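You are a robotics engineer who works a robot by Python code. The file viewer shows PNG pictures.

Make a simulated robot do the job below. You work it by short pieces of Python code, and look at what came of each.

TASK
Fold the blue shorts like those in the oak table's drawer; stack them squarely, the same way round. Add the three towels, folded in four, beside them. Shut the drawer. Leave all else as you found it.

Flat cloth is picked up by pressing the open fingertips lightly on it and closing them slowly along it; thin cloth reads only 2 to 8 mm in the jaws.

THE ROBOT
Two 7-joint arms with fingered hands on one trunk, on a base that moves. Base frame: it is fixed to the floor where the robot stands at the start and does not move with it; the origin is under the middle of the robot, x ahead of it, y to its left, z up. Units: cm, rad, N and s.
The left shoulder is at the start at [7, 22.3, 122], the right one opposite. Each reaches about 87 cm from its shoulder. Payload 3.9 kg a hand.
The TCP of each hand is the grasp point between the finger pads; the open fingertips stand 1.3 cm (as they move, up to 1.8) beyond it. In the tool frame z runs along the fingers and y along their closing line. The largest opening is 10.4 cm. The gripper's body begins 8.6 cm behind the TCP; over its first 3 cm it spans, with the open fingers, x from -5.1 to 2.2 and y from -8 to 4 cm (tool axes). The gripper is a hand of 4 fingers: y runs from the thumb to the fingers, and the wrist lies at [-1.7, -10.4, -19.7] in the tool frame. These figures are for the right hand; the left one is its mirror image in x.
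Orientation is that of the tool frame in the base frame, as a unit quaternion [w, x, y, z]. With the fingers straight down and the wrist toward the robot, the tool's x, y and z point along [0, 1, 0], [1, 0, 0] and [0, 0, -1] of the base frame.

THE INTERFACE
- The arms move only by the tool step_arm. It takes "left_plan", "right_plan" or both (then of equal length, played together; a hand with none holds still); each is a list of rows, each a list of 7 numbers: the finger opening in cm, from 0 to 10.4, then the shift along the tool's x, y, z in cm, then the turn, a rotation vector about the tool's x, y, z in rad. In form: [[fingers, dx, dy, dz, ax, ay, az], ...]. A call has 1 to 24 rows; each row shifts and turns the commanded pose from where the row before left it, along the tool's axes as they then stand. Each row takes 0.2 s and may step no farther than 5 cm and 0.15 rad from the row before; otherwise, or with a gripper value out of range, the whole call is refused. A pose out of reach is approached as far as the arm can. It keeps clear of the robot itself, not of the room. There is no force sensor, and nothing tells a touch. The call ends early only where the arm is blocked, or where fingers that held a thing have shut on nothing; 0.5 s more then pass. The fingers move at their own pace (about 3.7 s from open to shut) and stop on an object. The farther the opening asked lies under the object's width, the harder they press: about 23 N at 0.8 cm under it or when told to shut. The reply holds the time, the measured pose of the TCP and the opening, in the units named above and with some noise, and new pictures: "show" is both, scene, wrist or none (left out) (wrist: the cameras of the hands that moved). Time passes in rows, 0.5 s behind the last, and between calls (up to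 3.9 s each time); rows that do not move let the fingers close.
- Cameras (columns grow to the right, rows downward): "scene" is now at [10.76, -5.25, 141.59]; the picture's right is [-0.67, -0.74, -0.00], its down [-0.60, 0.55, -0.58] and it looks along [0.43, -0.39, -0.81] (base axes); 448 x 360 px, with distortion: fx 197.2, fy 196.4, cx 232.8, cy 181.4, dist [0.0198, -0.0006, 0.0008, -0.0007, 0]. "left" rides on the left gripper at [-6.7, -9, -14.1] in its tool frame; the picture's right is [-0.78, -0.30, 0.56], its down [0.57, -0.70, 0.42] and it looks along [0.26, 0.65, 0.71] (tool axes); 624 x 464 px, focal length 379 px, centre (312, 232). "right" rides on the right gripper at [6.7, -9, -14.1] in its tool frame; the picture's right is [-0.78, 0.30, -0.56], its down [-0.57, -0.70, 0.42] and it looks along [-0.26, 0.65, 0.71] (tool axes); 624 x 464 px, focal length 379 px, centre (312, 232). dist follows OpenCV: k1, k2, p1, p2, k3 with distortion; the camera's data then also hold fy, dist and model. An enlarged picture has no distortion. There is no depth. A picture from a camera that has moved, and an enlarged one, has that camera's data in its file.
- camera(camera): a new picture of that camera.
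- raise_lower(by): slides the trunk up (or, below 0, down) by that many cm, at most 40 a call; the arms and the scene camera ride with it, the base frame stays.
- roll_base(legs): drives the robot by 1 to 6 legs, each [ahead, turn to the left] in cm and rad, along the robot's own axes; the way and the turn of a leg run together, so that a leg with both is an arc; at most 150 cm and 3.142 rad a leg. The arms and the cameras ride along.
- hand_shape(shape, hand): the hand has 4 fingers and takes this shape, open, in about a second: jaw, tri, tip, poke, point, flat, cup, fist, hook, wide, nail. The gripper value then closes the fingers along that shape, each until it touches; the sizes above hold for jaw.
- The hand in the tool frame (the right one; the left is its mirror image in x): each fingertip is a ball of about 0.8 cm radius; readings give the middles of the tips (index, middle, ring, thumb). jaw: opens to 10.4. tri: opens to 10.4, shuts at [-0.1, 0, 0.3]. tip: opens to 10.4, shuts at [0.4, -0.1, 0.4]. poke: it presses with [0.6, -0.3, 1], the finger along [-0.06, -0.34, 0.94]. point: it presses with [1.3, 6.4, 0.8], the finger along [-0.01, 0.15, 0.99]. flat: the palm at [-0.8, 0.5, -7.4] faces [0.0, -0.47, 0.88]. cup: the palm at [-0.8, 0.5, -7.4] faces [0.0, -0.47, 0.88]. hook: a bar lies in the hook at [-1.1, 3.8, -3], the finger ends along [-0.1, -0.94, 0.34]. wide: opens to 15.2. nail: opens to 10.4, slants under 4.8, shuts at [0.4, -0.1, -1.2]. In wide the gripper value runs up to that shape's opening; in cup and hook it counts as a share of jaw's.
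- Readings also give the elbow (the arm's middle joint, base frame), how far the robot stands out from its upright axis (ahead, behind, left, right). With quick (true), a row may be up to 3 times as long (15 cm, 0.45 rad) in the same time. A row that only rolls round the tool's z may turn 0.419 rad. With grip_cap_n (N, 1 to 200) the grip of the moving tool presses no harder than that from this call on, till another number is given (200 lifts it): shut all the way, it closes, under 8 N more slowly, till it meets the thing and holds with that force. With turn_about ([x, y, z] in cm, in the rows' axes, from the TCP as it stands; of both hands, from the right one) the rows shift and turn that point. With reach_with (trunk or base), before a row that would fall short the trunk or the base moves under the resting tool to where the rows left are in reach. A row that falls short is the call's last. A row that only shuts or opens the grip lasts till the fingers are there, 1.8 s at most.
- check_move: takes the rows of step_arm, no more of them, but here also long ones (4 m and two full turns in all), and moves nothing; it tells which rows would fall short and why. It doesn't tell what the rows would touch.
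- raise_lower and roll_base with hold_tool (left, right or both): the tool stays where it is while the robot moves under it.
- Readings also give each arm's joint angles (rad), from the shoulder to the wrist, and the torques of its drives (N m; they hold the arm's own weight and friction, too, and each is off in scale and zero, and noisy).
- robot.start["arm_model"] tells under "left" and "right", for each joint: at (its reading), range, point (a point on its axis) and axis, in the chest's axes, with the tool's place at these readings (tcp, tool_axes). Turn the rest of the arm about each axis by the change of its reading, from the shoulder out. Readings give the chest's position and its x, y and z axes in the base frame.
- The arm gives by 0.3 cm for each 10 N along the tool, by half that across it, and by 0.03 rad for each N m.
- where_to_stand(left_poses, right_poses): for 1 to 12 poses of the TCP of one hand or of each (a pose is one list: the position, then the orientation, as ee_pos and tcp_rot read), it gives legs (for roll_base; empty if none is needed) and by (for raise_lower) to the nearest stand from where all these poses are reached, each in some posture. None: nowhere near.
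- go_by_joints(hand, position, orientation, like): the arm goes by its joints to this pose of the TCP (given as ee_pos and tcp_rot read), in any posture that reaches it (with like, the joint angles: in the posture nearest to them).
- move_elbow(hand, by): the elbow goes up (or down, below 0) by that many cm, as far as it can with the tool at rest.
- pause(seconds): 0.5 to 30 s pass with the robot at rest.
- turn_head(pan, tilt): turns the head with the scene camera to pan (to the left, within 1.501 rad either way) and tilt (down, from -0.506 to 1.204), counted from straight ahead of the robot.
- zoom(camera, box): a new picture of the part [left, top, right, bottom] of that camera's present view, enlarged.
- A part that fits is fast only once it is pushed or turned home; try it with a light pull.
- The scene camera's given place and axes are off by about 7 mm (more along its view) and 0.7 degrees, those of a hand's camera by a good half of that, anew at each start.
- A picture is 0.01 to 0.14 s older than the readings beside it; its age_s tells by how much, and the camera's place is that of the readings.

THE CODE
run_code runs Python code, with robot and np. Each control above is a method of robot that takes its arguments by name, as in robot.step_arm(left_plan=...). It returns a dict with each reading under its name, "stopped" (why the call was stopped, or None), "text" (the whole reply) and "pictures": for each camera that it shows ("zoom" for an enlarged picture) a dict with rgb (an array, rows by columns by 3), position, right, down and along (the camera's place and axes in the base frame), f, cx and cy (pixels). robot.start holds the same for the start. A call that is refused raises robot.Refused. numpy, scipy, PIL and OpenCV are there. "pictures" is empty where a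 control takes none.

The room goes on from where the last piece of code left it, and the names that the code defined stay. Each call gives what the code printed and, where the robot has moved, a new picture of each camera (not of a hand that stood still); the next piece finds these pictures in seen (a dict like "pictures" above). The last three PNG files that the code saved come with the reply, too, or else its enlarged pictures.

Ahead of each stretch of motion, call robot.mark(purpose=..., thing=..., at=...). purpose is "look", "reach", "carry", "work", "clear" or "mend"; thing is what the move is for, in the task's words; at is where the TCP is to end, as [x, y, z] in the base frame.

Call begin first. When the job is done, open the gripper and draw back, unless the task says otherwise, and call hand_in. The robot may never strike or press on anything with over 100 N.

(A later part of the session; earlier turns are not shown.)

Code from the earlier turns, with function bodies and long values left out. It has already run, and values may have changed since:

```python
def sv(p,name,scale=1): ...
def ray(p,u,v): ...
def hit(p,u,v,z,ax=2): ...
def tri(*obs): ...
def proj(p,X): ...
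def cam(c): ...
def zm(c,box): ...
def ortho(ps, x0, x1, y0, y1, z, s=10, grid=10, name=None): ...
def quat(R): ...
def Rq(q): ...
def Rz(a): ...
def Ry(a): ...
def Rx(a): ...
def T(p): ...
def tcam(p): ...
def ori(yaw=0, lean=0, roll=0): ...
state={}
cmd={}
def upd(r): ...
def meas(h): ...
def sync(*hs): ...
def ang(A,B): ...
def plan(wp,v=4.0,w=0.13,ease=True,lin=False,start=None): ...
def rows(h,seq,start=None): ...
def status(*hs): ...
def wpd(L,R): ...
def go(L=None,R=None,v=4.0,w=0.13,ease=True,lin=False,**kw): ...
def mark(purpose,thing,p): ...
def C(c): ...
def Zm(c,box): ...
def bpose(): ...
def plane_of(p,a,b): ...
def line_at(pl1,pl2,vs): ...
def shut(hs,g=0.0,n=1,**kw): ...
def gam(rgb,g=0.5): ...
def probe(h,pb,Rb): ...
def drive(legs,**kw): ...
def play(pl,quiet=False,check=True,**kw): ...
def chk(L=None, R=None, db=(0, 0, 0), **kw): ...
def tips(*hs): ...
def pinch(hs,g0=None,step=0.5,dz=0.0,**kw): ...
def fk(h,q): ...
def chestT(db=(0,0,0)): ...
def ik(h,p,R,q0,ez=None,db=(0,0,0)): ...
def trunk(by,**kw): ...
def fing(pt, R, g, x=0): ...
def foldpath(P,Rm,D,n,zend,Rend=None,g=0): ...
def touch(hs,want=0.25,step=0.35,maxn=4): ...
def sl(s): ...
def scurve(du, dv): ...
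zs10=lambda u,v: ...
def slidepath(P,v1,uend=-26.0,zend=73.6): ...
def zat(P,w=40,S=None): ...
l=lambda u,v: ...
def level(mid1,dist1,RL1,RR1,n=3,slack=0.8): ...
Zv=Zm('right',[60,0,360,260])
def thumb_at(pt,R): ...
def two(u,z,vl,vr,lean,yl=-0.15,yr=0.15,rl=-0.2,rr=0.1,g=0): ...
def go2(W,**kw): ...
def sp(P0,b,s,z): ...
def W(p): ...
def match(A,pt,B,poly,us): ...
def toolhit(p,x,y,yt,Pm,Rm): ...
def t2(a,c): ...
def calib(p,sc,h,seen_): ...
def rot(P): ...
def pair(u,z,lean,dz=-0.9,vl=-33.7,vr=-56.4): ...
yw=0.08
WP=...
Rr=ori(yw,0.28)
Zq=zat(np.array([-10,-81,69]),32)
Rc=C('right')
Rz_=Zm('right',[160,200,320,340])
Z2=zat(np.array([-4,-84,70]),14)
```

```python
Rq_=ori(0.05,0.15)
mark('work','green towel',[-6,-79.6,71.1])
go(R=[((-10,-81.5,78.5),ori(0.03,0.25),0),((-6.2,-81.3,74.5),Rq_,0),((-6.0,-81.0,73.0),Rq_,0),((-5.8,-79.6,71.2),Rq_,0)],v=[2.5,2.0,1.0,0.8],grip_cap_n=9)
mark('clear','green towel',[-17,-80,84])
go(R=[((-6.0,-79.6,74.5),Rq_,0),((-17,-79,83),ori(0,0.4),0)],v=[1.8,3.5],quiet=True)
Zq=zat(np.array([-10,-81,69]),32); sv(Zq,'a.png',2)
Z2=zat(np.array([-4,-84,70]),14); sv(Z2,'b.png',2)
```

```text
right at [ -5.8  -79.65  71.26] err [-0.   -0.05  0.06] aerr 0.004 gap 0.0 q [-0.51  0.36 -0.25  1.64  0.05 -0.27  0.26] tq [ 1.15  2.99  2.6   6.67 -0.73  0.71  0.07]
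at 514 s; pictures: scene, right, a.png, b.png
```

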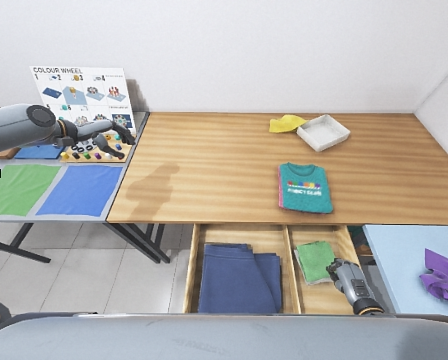

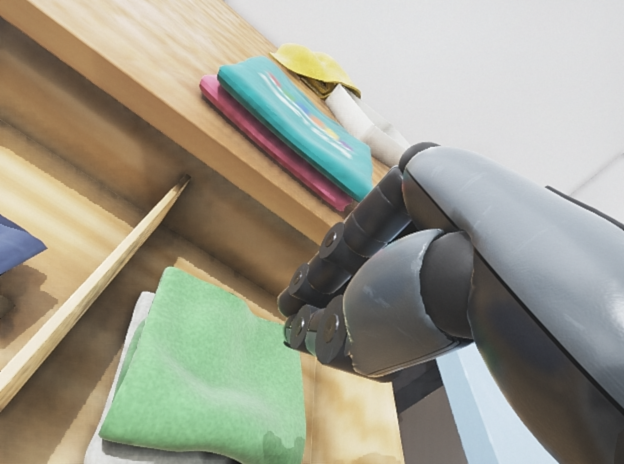

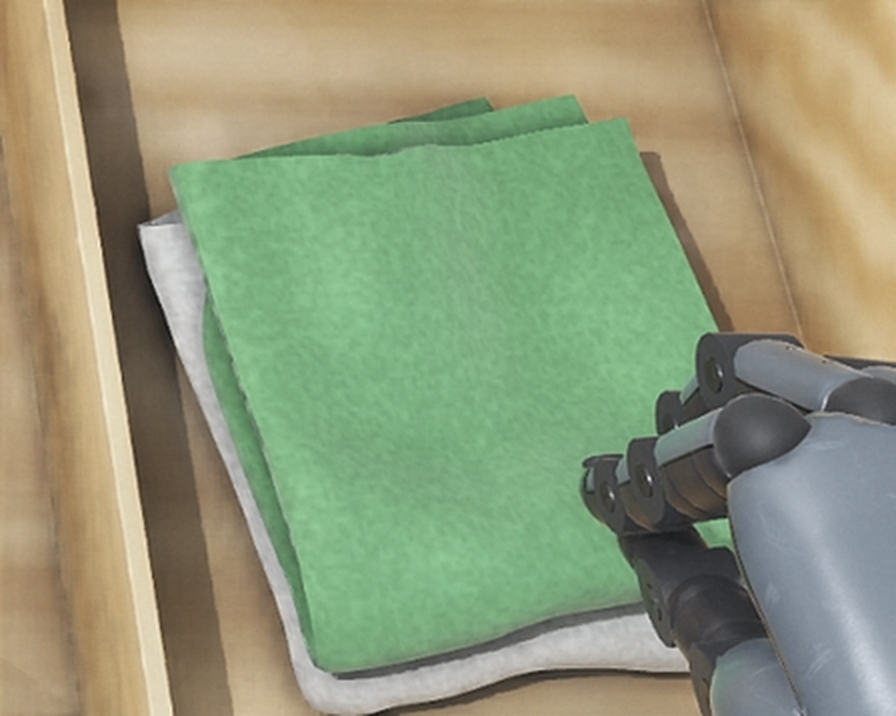

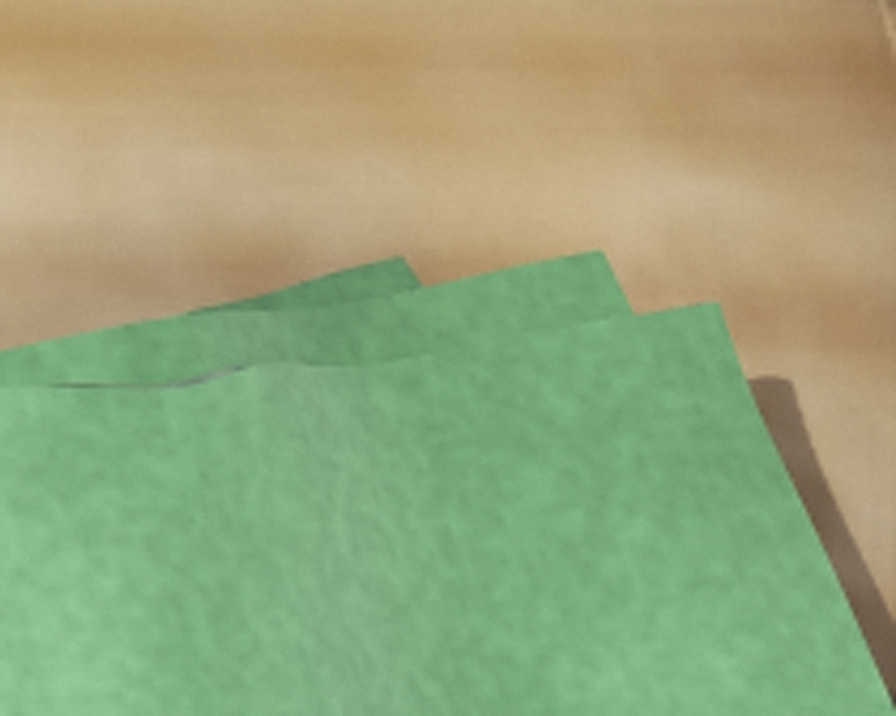

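```python
Rc=C('right'); Zd=zat(np.array([-12,-72,76]),34); sv(Zd,'a.png',2); sv(Rc,'b.png',1.5)
print(state['chest position'], bpose(), [ (k,state[k]) for k in state if 'stand' in k or 'out' in k])
def chk_at(base,dz,L=None,R=None):
    # test poses as if the base stood at base=(u,v,heading), the trunk moved by dz
    b0=bpose(); Rr=Rz(b0[2]-base[2]); o0=np.array([b0[0],b0[1],0]); o1=np.array([base[0],base[1],dz])
    f=lambda X: None if X is None else [(o0+Rr@(np.array(q[0],float)-o1),Rr@q[1],q[2]) for q in X]
    chk(L=f(L),R=f(R))
Yp=np.array([55,-69.5,81.3])
for hd,dz in [(-0.7,-10),(-0.7,-14),(-0.55,-14)]:
    chk_at((-28,-53.5,hd),dz,L=[(Yp+[-3,2,8],ori(-0.1,0.2),4.5),(Yp,ori(-0.1,0.06),4.5)])
chk(R=[((-21,-70,80),ori(1.5,0),3),((-21,-70,75),ori(1.5,0),3),((-5,-70,75),ori(1.5,0),3)])
```

```text
[5.49, -27.94, 131.93] [-43.12 -48.05   0.01] [('stands out', [65.0, 26.0, 57.0, 37.0]), ("right joints allow a turn about the tool's z of", [0.349, -5.236]), ('right hand out of reach, approached as far as the arm can', 'row 12 (row 12: joint 1, 4 at its end (1 is at the shoulder); short by 1.5 cm and 0.035 rad)'), ("left joints allow a turn about the tool's z of", [2.793, 0.0])]
12 rows; ['every row is in reach']
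12 rows; ['every row is in reach']
11 rows; ['every row is in reach']
22 rows; ['every row is in reach']
at 518 s; pictures: scene, a.png, b.png
```

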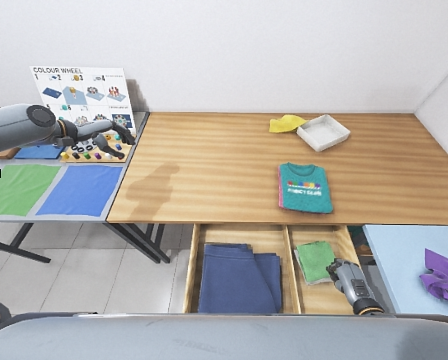

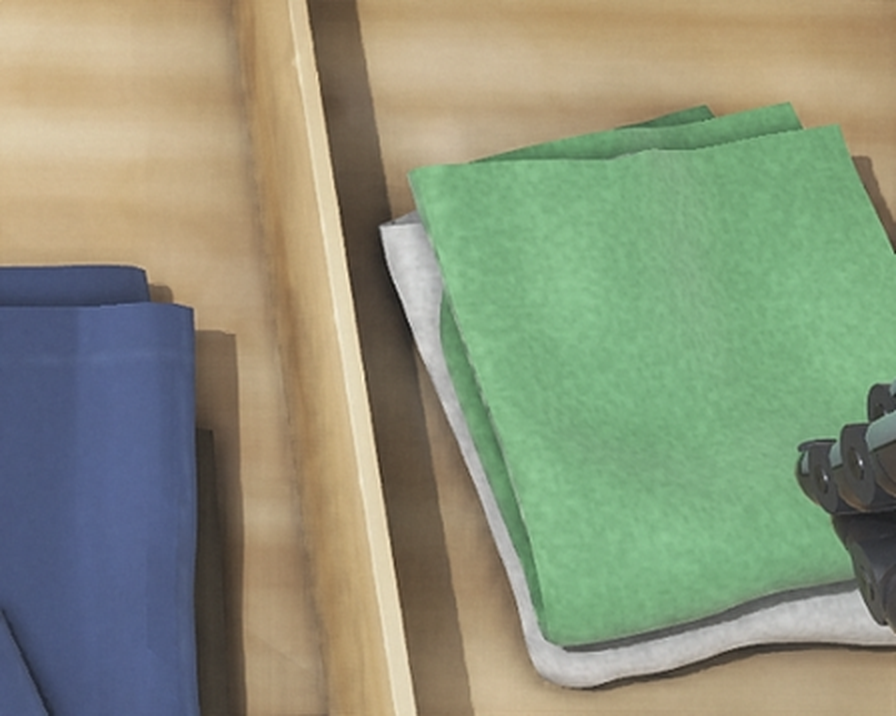

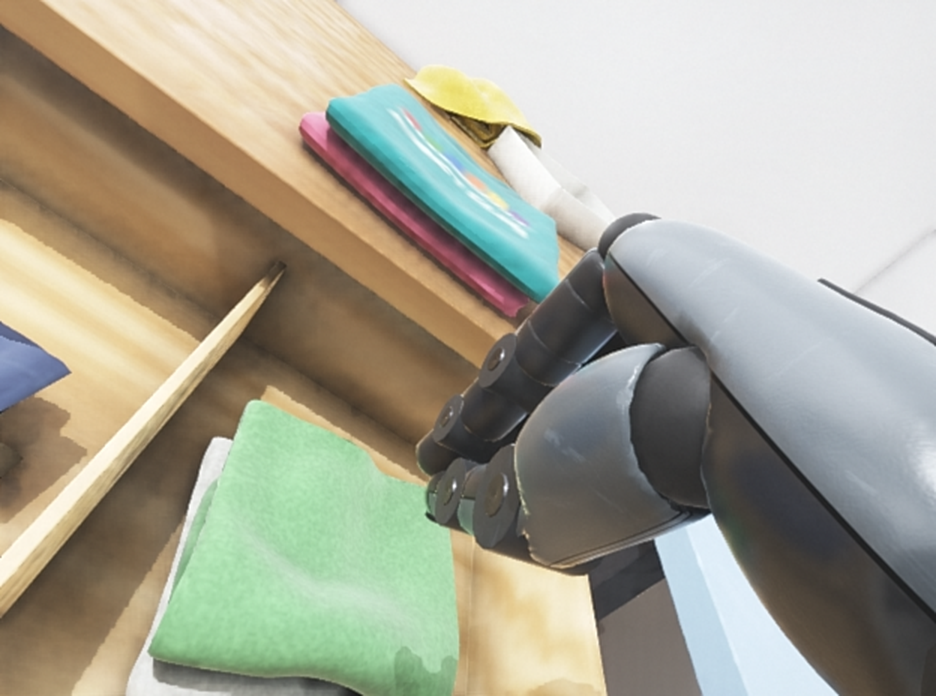

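```python
dR=np.array([13,-4])/1.5
poly=np.array([(277,268),(140,421),(0,570)])/1.5
for off in (np.zeros(2),dR):
  for pt in [(310,80),(350,350),(398,680)]:
    best=None
    for z in np.arange(68,79,0.1):
        P=hit(Zd,pt[0]/2,pt[1]/2,z); q=np.array(proj(Rc,P))-off
        a,c=poly[0],poly[2]; n=np.array([-(c-a)[1],(c-a)[0]]); n/=np.linalg.norm(n); d=abs((q-a)@n)
        if best is None or d<best[0]: best=(round(d,1),P.round(1))
    print(pt,best)
print('foot of left face',[hit(Zd,x/2,y/2,66).round(1) for x,y in [(243,80),(330,680)]])
print('divider end',hit(Rc,277/1.5,268/1.5,5.5,0), 'foot',hit(Rc,240/1.5,340/1.5,66))
Pm,Rm=meas('right'); print(np.array(proj(Zd,Pm+Rm@np.array(state['right_fingertips'][0])))*2)
```

```text
(310, 80) (np.float64(0.1), array([ -3.6, -69.7,  74.9]))
(350, 350) (np.float64(0.2), array([-11.1, -69.7,  74.4]))
(398, 680) (np.float64(0.0), array([-19.4, -69.8,  73.7]))
(310, 80) (np.float64(0.2), array([ -3.3, -69.9,  74.1]))
(350, 350) (np.float64(0.2), array([-11. , -69.9,  73.7]))
(398, 680) (np.float64(0.0), array([-19.3, -69.9,  73.2]))
foot of left face [array([ -0.4, -70. ,  66. ]), array([-18.3, -70. ,  66. ])]
divider end [  5.5  -69.16  72.08] foot [  4.58 -69.93  66.  ]
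[822.56 500.05]
at 518 s; pictures: none, as the robot has not moved
```

```python
Rd=ori(1.57,0.0); Pd=np.array([-21.5,-70.1,73.1])
mark('reach','drawer',Pd)
go(R=[((-20.5,-72,81),ori(1.1,0.1),2.8),(Pd+[0,0,3.2],Rd,2.8)],v=3.0,w=0.14)
Rc=C('right'); sv(Rc,'b.png',1.5)
Pm,Rm=meas('right'); print(np.array(proj(Rc,np.array([-21.5,-70.1,73.8])))*1.5,np.array(proj(Rc,np.array([-27,-70.1,73.8])))*1.5)
```

```text
right at [-21.45 -70.1   76.25] err [ 0.05 -0.   -0.05] aerr 0.006 gap 2.78 q [ 0.44  1.37 -1.8   1.91 -0.29  0.14  0.55] tq [ 5.9   8.42  2.9   3.56 -0.18  0.78  0.05]
[426.33 481.52] [287.17 392.61]
at 521 s; pictures: scene, right, b.png
```

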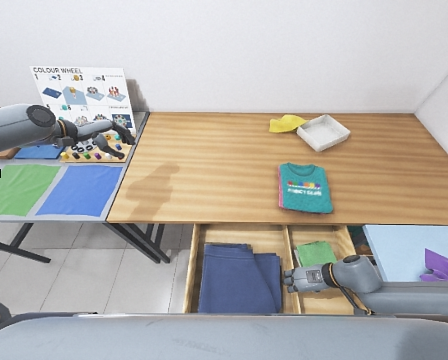

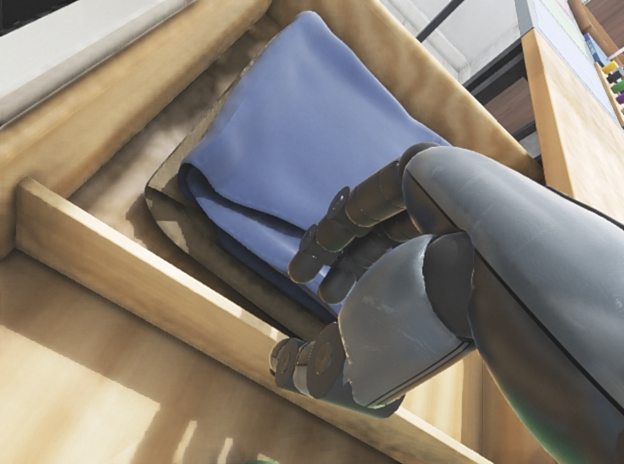

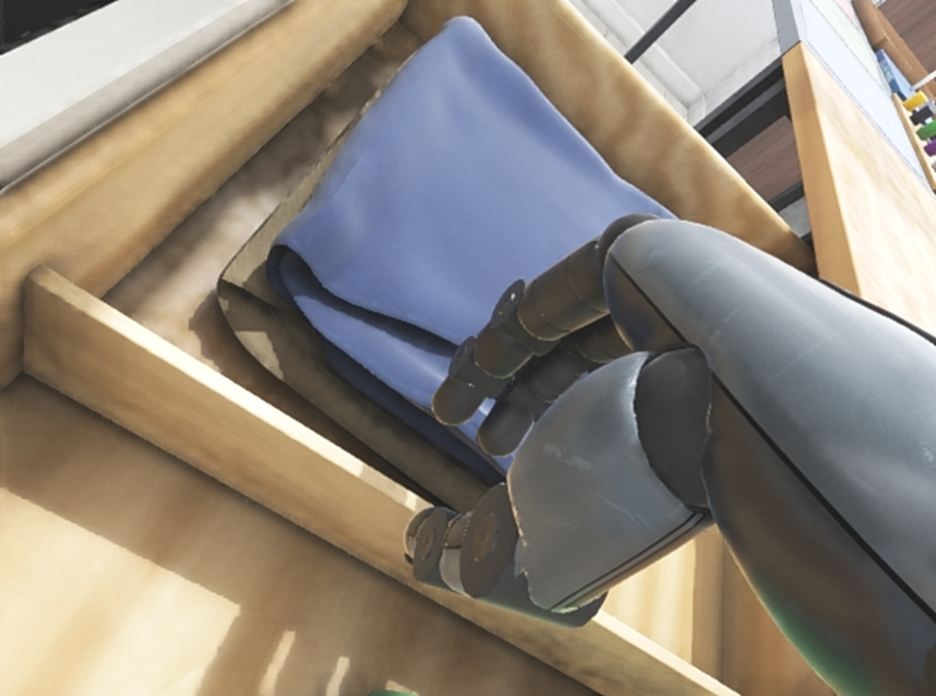

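```python
poly=np.array([(36,271),(400,497)])/1.5
for off in (np.zeros(2),dR):
  for pt in [(398,680)]:
    best=None
    for z in np.arange(68,79,0.1):
        P=hit(Zd,pt[0]/2,pt[1]/2,z); P[0]=-25; q=np.array(proj(Rc,P))-off
        a,c=poly; n=np.array([-(c-a)[1],(c-a)[0]]); n/=np.linalg.norm(n); d=abs((q-a)@n)
        if best is None or d<best[0]: best=(round(d,1),P.round(1))
    print(pt,best)
  print('foot',[hit(Rc,*(np.array(p)/1.5+off),66).round(1) for p in [(25,372),(490,636)]], 'top at v=-70.3',[hit(Rc,*(np.array(p)/1.5+off),-70.3,1).round(1) for p in [(36,271),(400,497)]])
print('front wall foot',[hit(Rc,*(np.array(p)/1.5+dR),66).round(1) for p in [(105,297),(400,22),(0,390)]])
```

```text
(398, 680) (np.float64(0.4), array([-25. , -70.2,  72.1]))
foot [array([-34.7, -70.9,  66. ]), array([-12.4, -70.9,  66. ])] top at v=-70.3 [array([-34.8, -70.3,  72.2]), array([-21.6, -70.3,  72.2])]
(398, 680) (np.float64(0.6), array([-25. , -70.1,  72.6]))
foot [array([-34.4, -70.5,  66. ]), array([-11.7, -70.4,  66. ])] top at v=-70.3 [array([-34.5, -70.3,  72.9]), array([-21.5, -70.3,  73. ])]
front wall foot [array([-34.5, -66.2,  66. ]), array([-34.5, -31.3,  66. ]), array([-34.6, -71.5,  66. ])]
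at 521 s; pictures: none, as the robot has not moved
```

```python
Pd=np.array([-21.5,-70.2,71.7])
go(R=[(Pd,Rd,2.2)],v=1.8,quiet=True)
shut('right',n=2,grip_cap_n=25)
Rc=C('right'); sv(Rc,'b.png',1.5)
```

```text
right at [-21.46 -70.19  71.64] err [ 0.04  0.01 -0.06] aerr 0.006 gap 0.16 q [ 0.36  1.24 -1.74  1.73 -0.26  0.18  0.49] tq [ 6.06  8.58  2.86  3.71 -0.13  0.82  0.17]
at 524 s; pictures: scene, right, b.png
```

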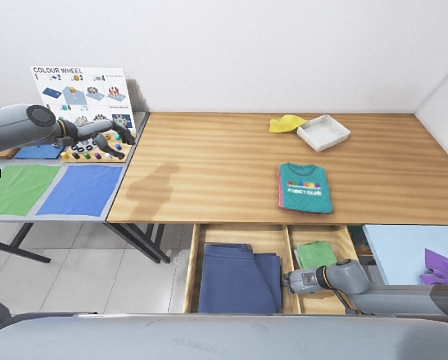

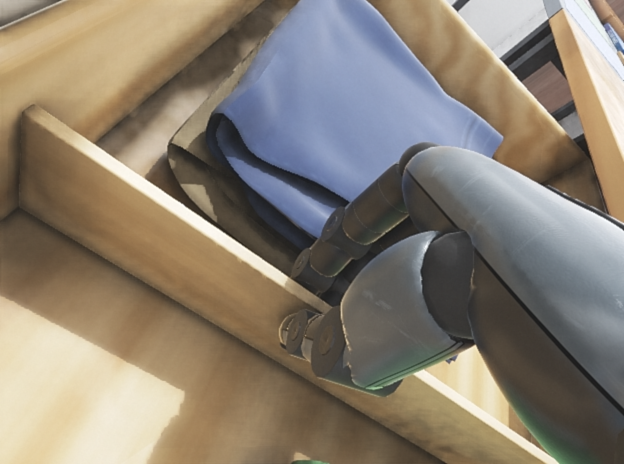

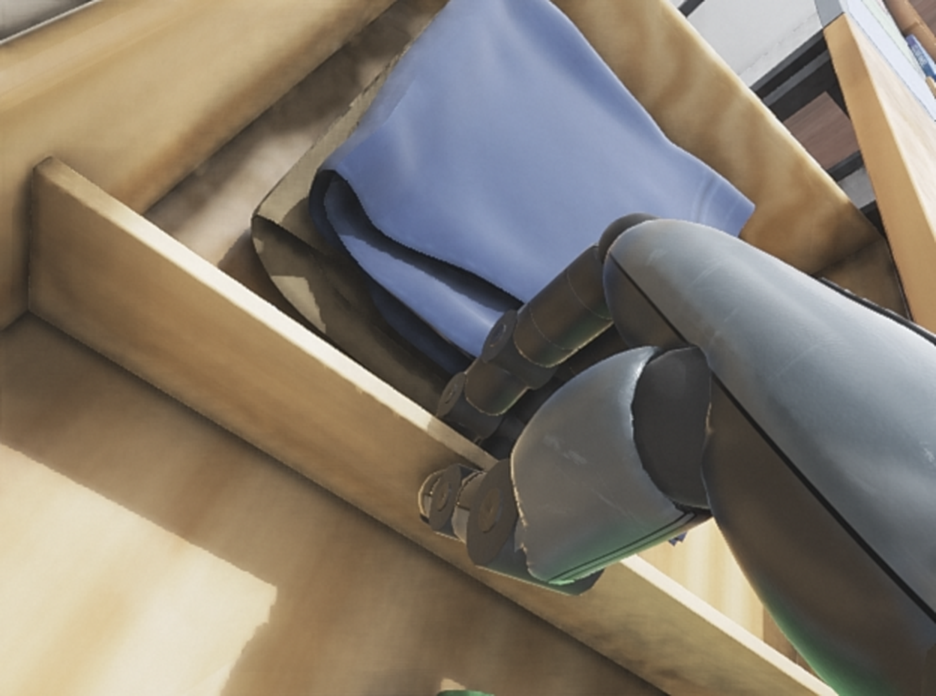

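```python
Pd2=Pd+[15.5,0,0]
mark('work','drawer',Pd2)
go(R=[(Pd2,Rd,0)],v=1.7)
Rc2=C('right'); sv(Rc2,'b.png',1.5)
print('front wall foot',[hit(Rc2,*(np.array(p)/1.5+dR),66).round(1) for p in [(28,312)]])
```

```text
right at [ -6.38 -70.31  71.59] err [-0.38 -0.11 -0.11] aerr 0.006 gap 0.11 q [ 0.74  1.03 -1.91  1.38 -0.19  0.42  0.73] tq [15.17  6.46  8.92  0.33  0.76 -0.02 -0.08]
front wall foot [array([-19.5, -70.8,  66. ])]
at 527 s; pictures: scene, right, b.png
```

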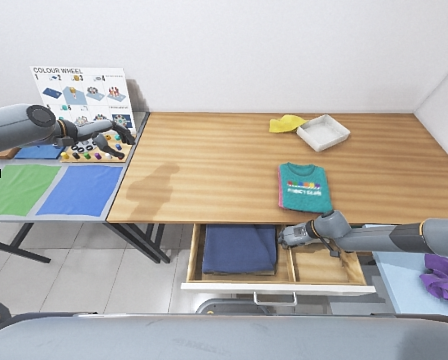

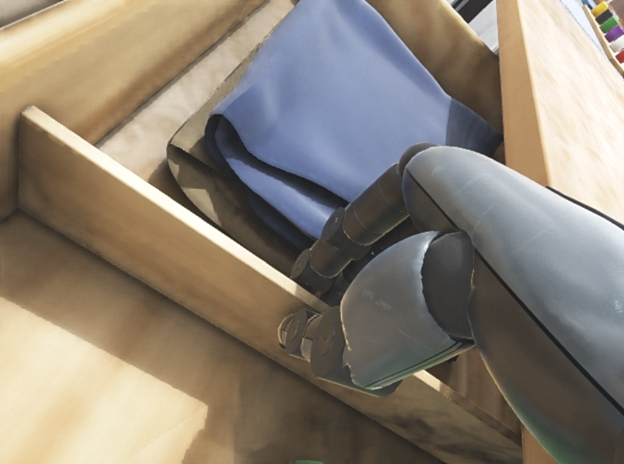

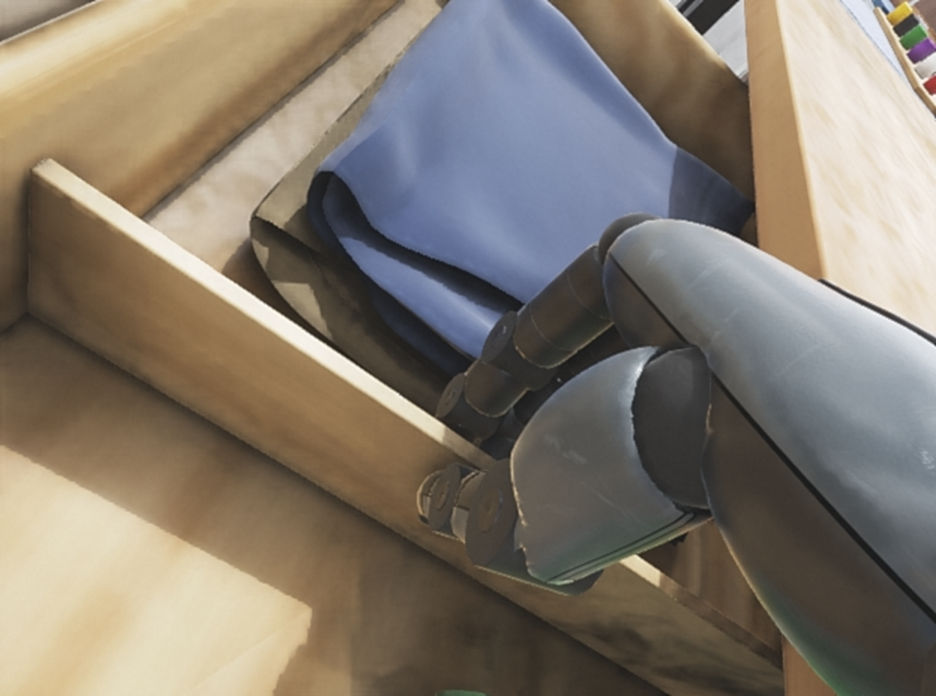

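```python
mark('clear','drawer',[6,-68,106])
pr=meas('right')[0]; pr[2]=71.7
play({'right':[(pr,Rd,2.4)]*2},quiet=True)
go(R=[(pr+[-1.0,0,6],Rd,2.4),((-5,-70,90),ori(1.1,0.1),3),((6,-68,105),ori(0.1,0.3,0.4),4)],v=[2.5,4,4.2],w=0.14)
Zh=zat(np.array([-24,-55,72]),60); sv(Zh,'a.png',2)
print('handle',[hit(Zh,x/2,y/2,70.7).round(1) for x,y in [(448,358)]])
```

```text
right at [  5.79 -68.07 105.09] err [-0.21 -0.07  0.09] aerr 0.004 gap 3.92 q [-0.19  1.36 -0.39  2.34  0.26 -0.43  1.34] tq [ 7.26  6.77  8.    3.65 -1.03  0.66  0.01]
handle [array([-23.5, -55. ,  70.7])]
at 532 s; pictures: scene, right, a.png
```

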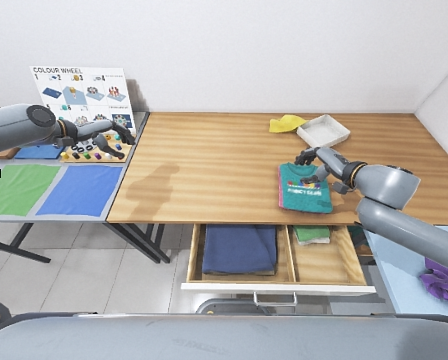

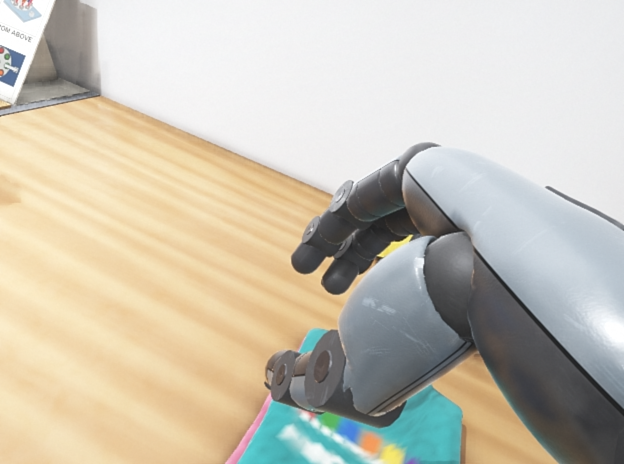

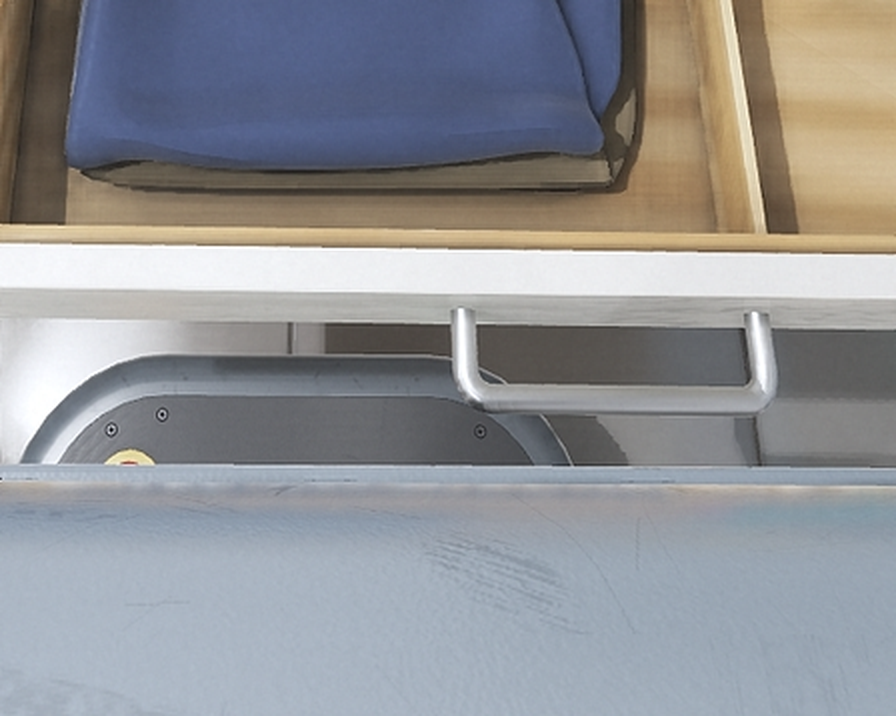

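```python
mark('reach','yellow towel',[55,-69.5,81.3])
drive([[15.3,-0.7]]); status()
Zy=zat(np.array([57,-72,82]),26); sv(Zy,'a.png',2)
Lc=C('left'); sv(Lc,'b.png',1.5)
```

```text
base [-29.38 -53.08  -0.69] stopped None []
left at [ 37.81 -63.57 106.08] err [0. 0. 0.] aerr 0.000 gap 3.59 q [ 0.7   1.64 -0.95  1.82  2.17 -0.45 -0.31] tq [12.48 10.36  9.11 -0.49 -0.48  0.74  0.05]
right at [ -4.47 -99.82 105.1 ] err [0. 0. 0.] aerr 0.000 gap 3.92 q [-0.19  1.36 -0.4   2.34  0.26 -0.44  1.33] tq [ 7.05  7.78  7.98  4.48 -0.91  0.73  0.05]
at 535 s; pictures: scene, right, left, a.png, b.png
```

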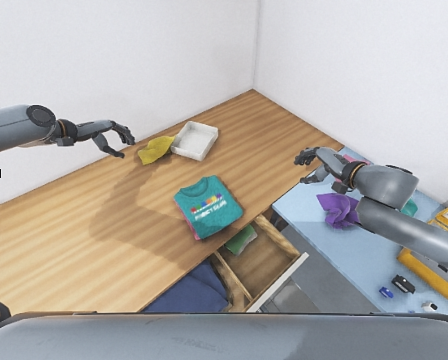

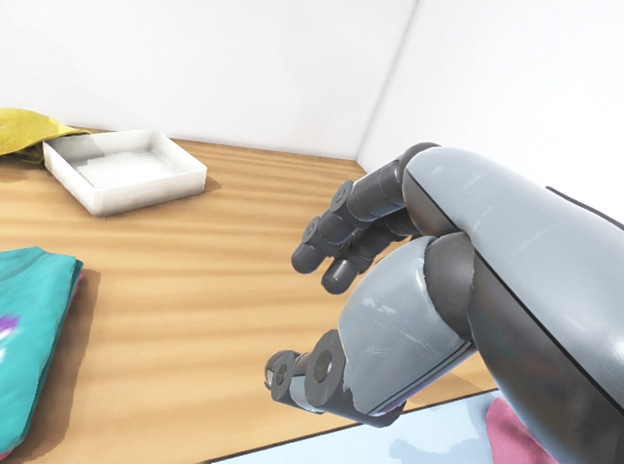

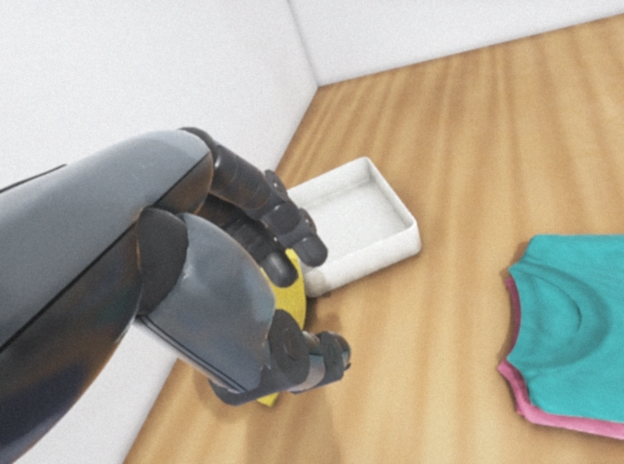

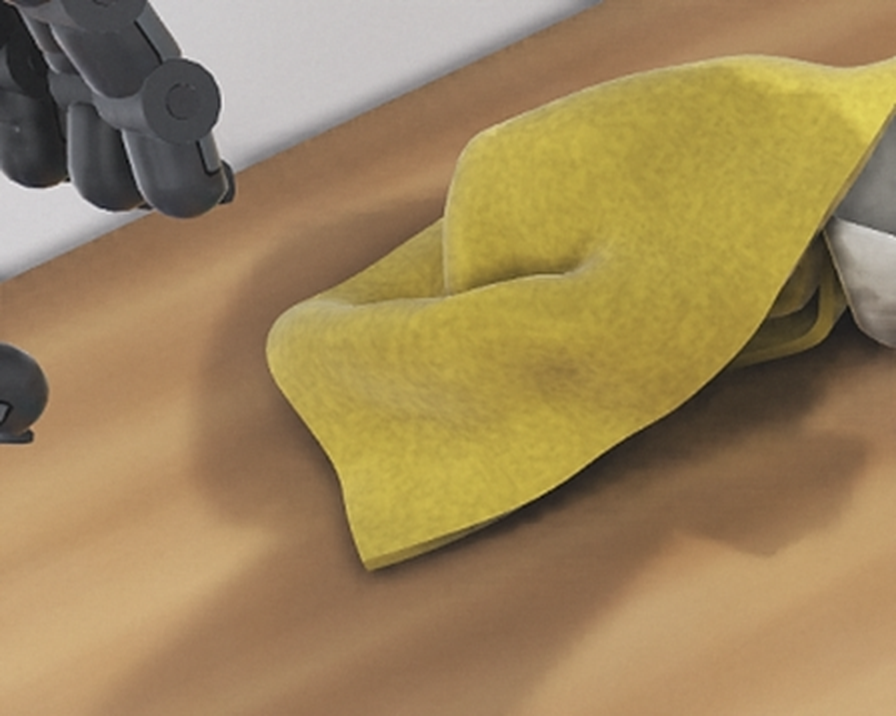

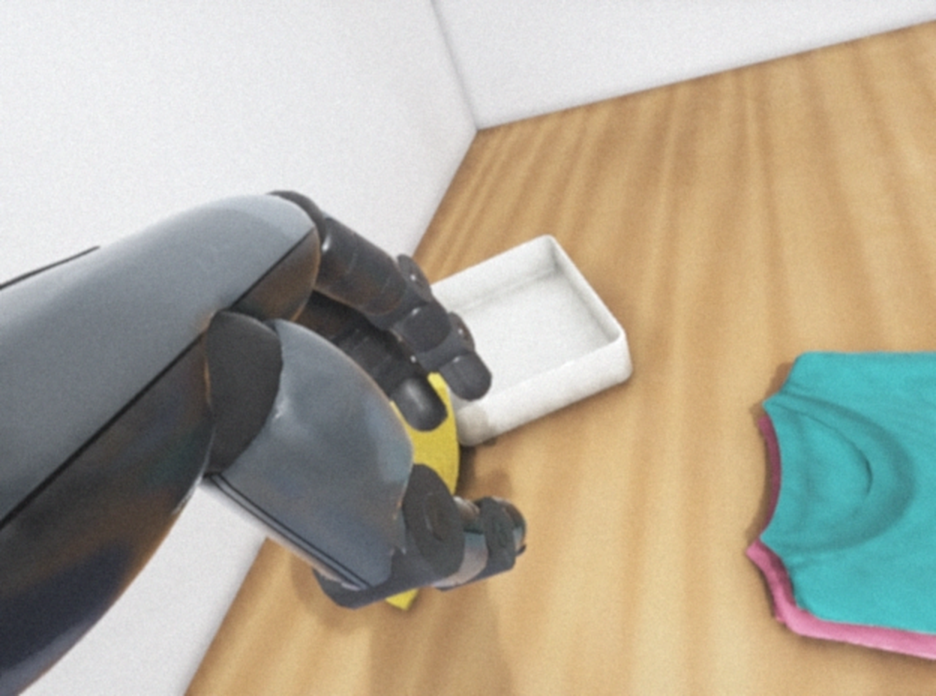

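```python
print('corner',hit(Zy,370/2,568/2,80.1).round(1),hit(Lc,406/1.5,609/1.5,80.2).round(1))
print('e1',[hit(Zy,x/2,y/2,z).round(1) for x,y,z in [(450,540,80.1),(520,508,80.5),(620,440,81.5)]],'e2',[hit(Zy,x/2,y/2,z).round(1) for x,y,z in [(352,520,80.5),(338,475,80.7),(305,420,82)]])
print(tri((Zy,338/2,475/2),(Zv,160/1.5,300/1.5)), tri((Zy,370/2,568/2),(Zv,198/1.5,370/1.5)))
Yp=np.array([55,-69.3,81.3])
for dz in (-6,-9,-12): chk(L=[(Yp+[-3,1,8],ori(-0.1,0.2),4.5),(Yp,ori(-0.1,0.06),4.5)],db=(0,0,dz))
```

```text
corner [ 53.7 -67.3  80.1] [ 54.3 -67.8  80.2]
e1 [array([ 53.3, -69.4,  80.1]), array([ 52.7, -71.3,  80.5]), array([ 52.2, -74.4,  81.5])] e2 [array([ 55.2, -67.6,  80.5]), array([ 56.8, -68. ,  80.7]), array([ 57.8, -68. ,  82. ])]
(array([ 57.08, -67.98,  80.32]), [0.09, 0.09]) (array([ 53.62, -67.15,  79.95]), [0.22, 0.22])
12 rows; ['every row is in reach']
12 rows; ['every row is in reach']
12 rows; ['every row is in reach']
at 535 s; pictures: scene
```

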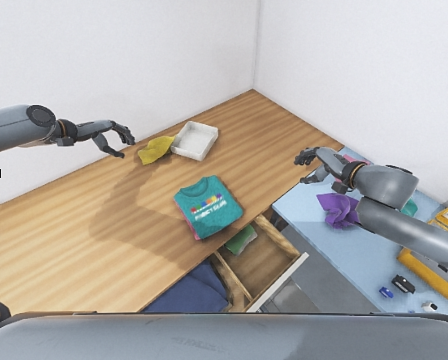

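```python
Ry_=ori(-0.2,0.07); g=4.2; n_=np.array([np.cos(-0.2),np.sin(-0.2),0])
Yp=np.array([53.3,-70.0,0])+n_*(g/2+0.85-1.2); Yp[2]=81.45; print(Yp)
chk(L=[(Yp+[-3,1,8],ori(-0.3,0.2),g),(Yp+[0,0,-0.4],Ry_,g)],db=(0,0,-2))
mark('reach','yellow towel',Yp)
trunk(-6)
go(L=[(Yp+[-3.5,1,8],ori(-0.35,0.15,-0.05),g),(Yp+[0,0,2.0],Ry_,g)],v=3.4,w=0.12)
Zq=zat(np.array([55,-70,82]),18); sv(Zq,'a.png',2)
```

```text
[ 55.02 -70.35  81.45]
10 rows; ['left hand would fall short: row 10 (row 10: the arm is stretched; short by 1.6 cm and 0.035 rad; the last pose is in reach with the trunk moved by -15.0 cm; with reach_with the robot looks for a place from which the rows are in reach)']
trunk [17.83, -36.42, 125.85] None
left at [ 54.99 -70.3   83.42] err [-0.03  0.05 -0.03] aerr 0.004 gap 4.24 q [ 0.92  0.69 -1.2   0.71  0.69 -0.66  1.15] tq [19.65  8.55  4.61  0.94 -1.11  0.4   0.06]
at 539 s; pictures: scene, right, left, a.png
```

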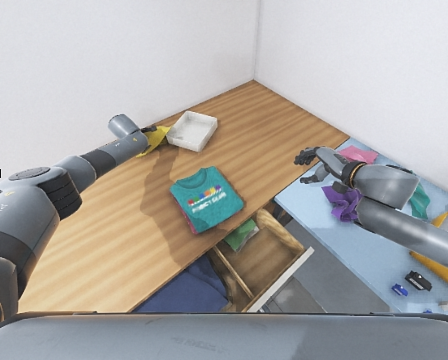

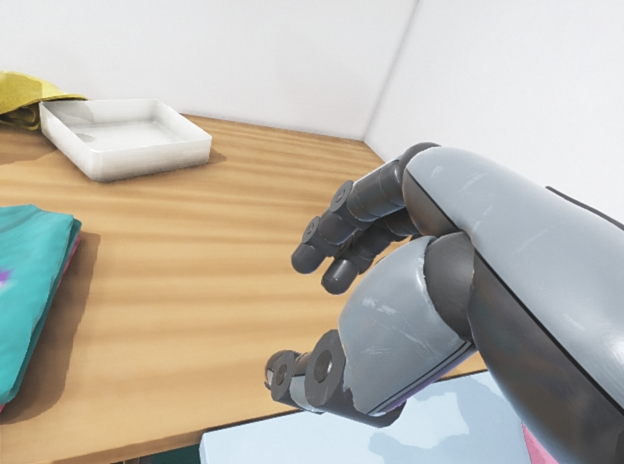

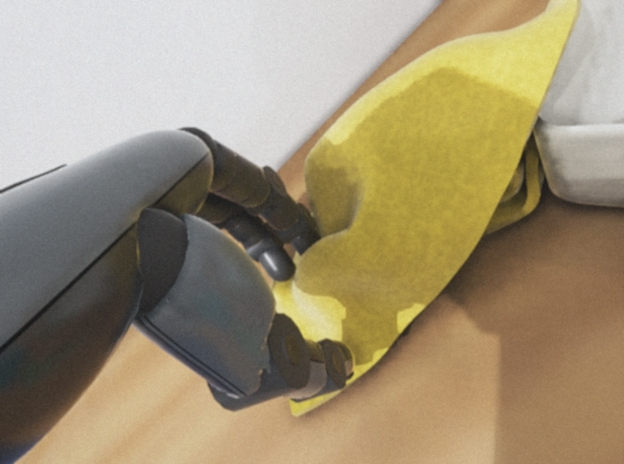

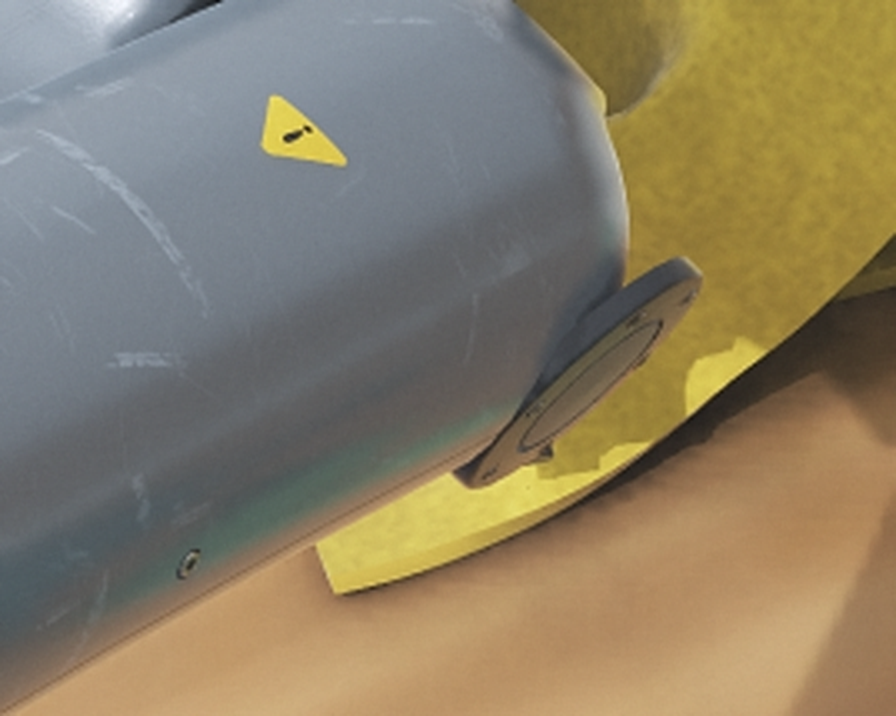

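```python
Lc=C('left'); Lz=Zm('left',[240,230,480,440]); sv(Lz,'b.png',1.5)
dL=np.array([5,14])/1.5
Pm,Rm=meas('left')
for x,y,z in [(297,416,80.3),(330,399,80.4),(362,376,80.6),(415,321,81.3)]:
    P=hit(Lc,*(np.array([x,y])+dL),z); print(P.round(1),(Rm.T@(P-Yp)).round(1), hit(Lc,x,y,z).round(1))
print('scene',[hit(Zq,x/2,y/2,z).round(1) for x,y,z in [(337,594,80.1),(450,563,80.1),(560,512,80.3)]])
tips('left')
```

```text
[ 52.5 -65.6  80.3] [ 4.1 -3.5  0.9] [ 53.  -65.7  80.3]
[ 52.  -67.6  80.4] [ 2.1 -3.6  0.8] [ 52.5 -67.7  80.4]
[ 51.7 -69.6  80.6] [ 0.1 -3.4  0.6] [ 52.1 -69.7  80.6]
[ 51.6 -73.1  81.3] [-3.4 -2.8 -0. ] [ 52.  -73.3  81.3]
scene [array([ 53.5, -66.2,  80.1]), array([ 52.9, -68.1,  80.1]), array([ 52.6, -70.2,  80.3])]
left tips z [83.29 83.18 83.59 82.91] tool [[-1.0, 2.82, 0.32], [1.09, 2.87, 0.43], [3.24, 2.91, 0.02], [-0.03, -3.03, 0.31]]
at 539 s; pictures: b.png
```

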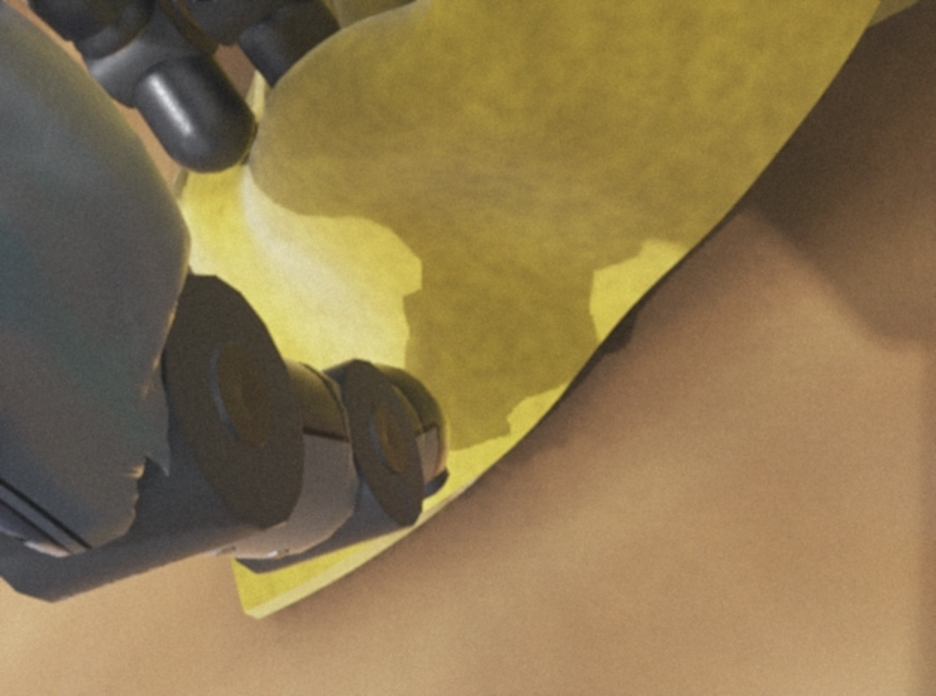

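```python
g=4.4; Yp=Yp+Ry_@np.array([1.3,-2.0,0]); Yp[2]=81.45; print(Yp)
p=cmd['left'][0]
go(L=[(p+[-0.2,0.3,2.0],Ry_,g),(Yp+[-0.2,0,3.8],Ry_,g),(Yp+[0,0,0.6],Ry_,g)],v=[1.8,1.5,1.5])
Lc=C('left'); Lz=Zm('left',[240,230,480,440]); sv(Lz,'b.png',1.5)
```

```text
[ 53.32 -68.68  81.45]
left at [ 53.29 -68.58  82.08] err [-0.03  0.09  0.03] aerr 0.002 gap 4.48 q [ 0.85  0.78 -1.2   0.88  0.59 -0.67  1.27] tq [16.94  8.1   5.11  1.17 -0.82  0.16  0.02]
at 540 s; pictures: scene, left, b.png
```

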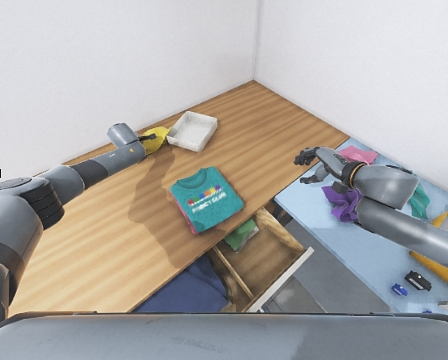

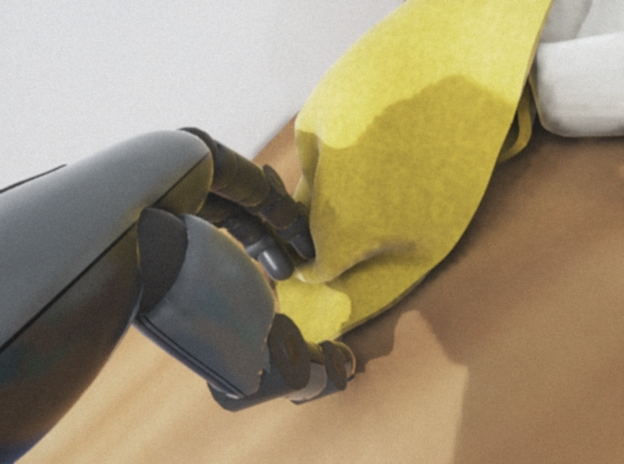

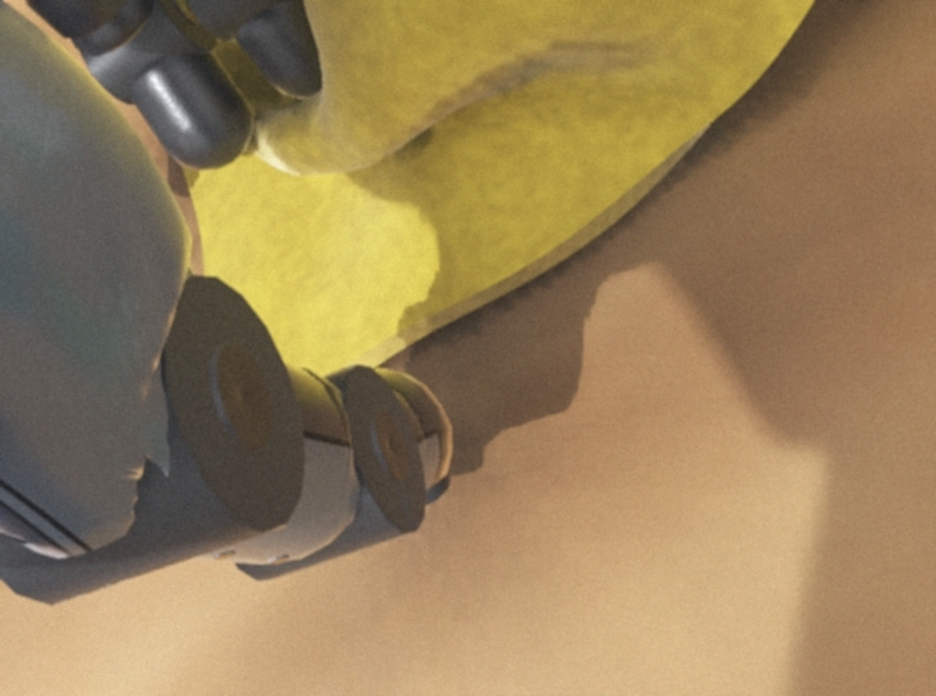

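```python
Pm,Rm=meas('left'); k=624/240
for nm,x,y,z in [('edge',365,362,80.5),('edge',540,262,80.7),('edge',700,135,81.2),('left edge',200,200,80.6),('left edge',204,270,80.6),('nose',300,172,81.6),('nose',400,148,81.6),('nose',500,90,81.6)]:
    P=hit(Lz,*(np.array([x,y])/1.5+dL*k*0.6),z); print(nm,P.round(1),(Rm.T@(P-Pm)).round(1))
Zq=zat(np.array([54,-69,82]),18); sv(Zq,'a.png',2)
```

```text
edge [ 51.9 -67.9  80.5] [ 0.4 -1.6  1.5]
edge [ 51.1 -70.8  80.7] [-2.6 -1.8  1.3]
edge [ 50.6 -73.4  81.2] [-5.3 -1.7  0.8]
left edge [ 56.4 -66.8  80.6] [2.3 2.6 1.7]
left edge [ 55.2 -66.3  80.6] [2.6 1.3 1.6]
nose [ 54.4 -68.9  81.6] [-0.1  1.1  0.6]
nose [ 53.4 -70.3  81.6] [-1.7  0.4  0.5]
nose [ 52.9 -71.9  81.6] [-3.4  0.3  0.5]
at 540 s; pictures: a.png
```

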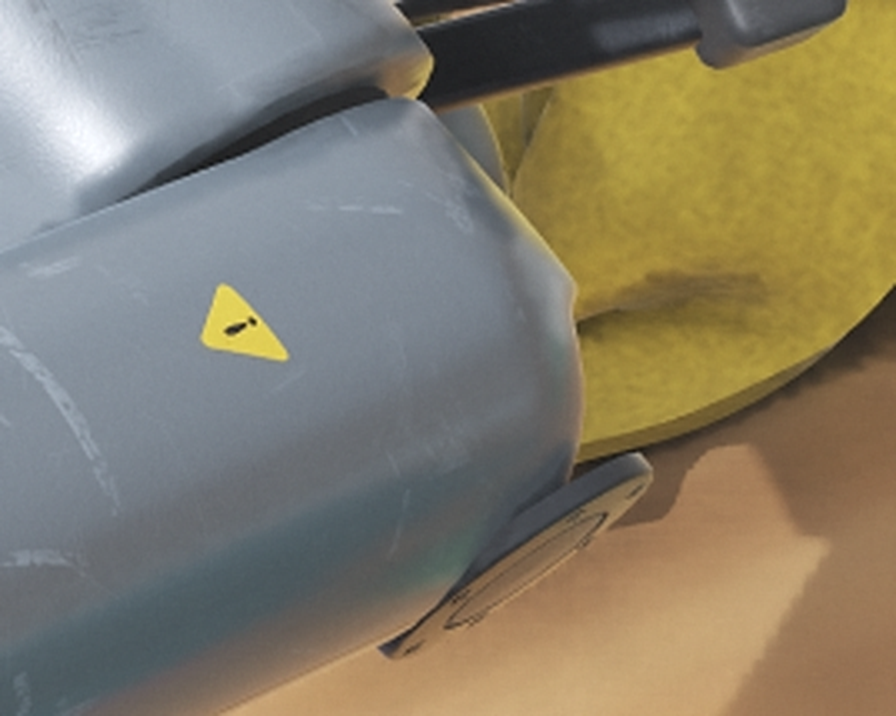

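```python
R0_=ori(-0.2,0.0); p=cmd['left'][0].copy(); Q=p+R0_@np.array([0.3,-3.0,0]); Q[2]=81.6; print(Q)
mark('mend','yellow towel corner',Q+[-9,4,0])
go(L=[(p+[0.3,0,3.3],Ry_,g),(Q+[0,0,3.3],R0_,g),(Q,R0_,g)],v=[2.0,1.8,1.5],quiet=True)
touch('left',maxn=2)
Lz=Zm('left',[240,230,480,440]); sv(Lz,'b.png',1.5)
```

```text
[ 50.44 -67.79  81.6 ]
left at [ 50.42 -67.74  82.14] err [-0.02  0.05  0.29] aerr 0.015 gap 4.37 q [ 0.81  0.86 -1.18  1.06  0.62 -0.76  1.28] tq [13.67  6.37  4.55  1.3  -0.15  0.   -0.13]
left tips z [81.78 81.78 82.14 81.82] tool [[-0.88, 2.84, 0.4], [1.1, 3.01, 0.4], [3.19, 3.01, 0.03], [-0.02, -3.13, 0.28]]
at 542 s; pictures: scene, left, b.png
```

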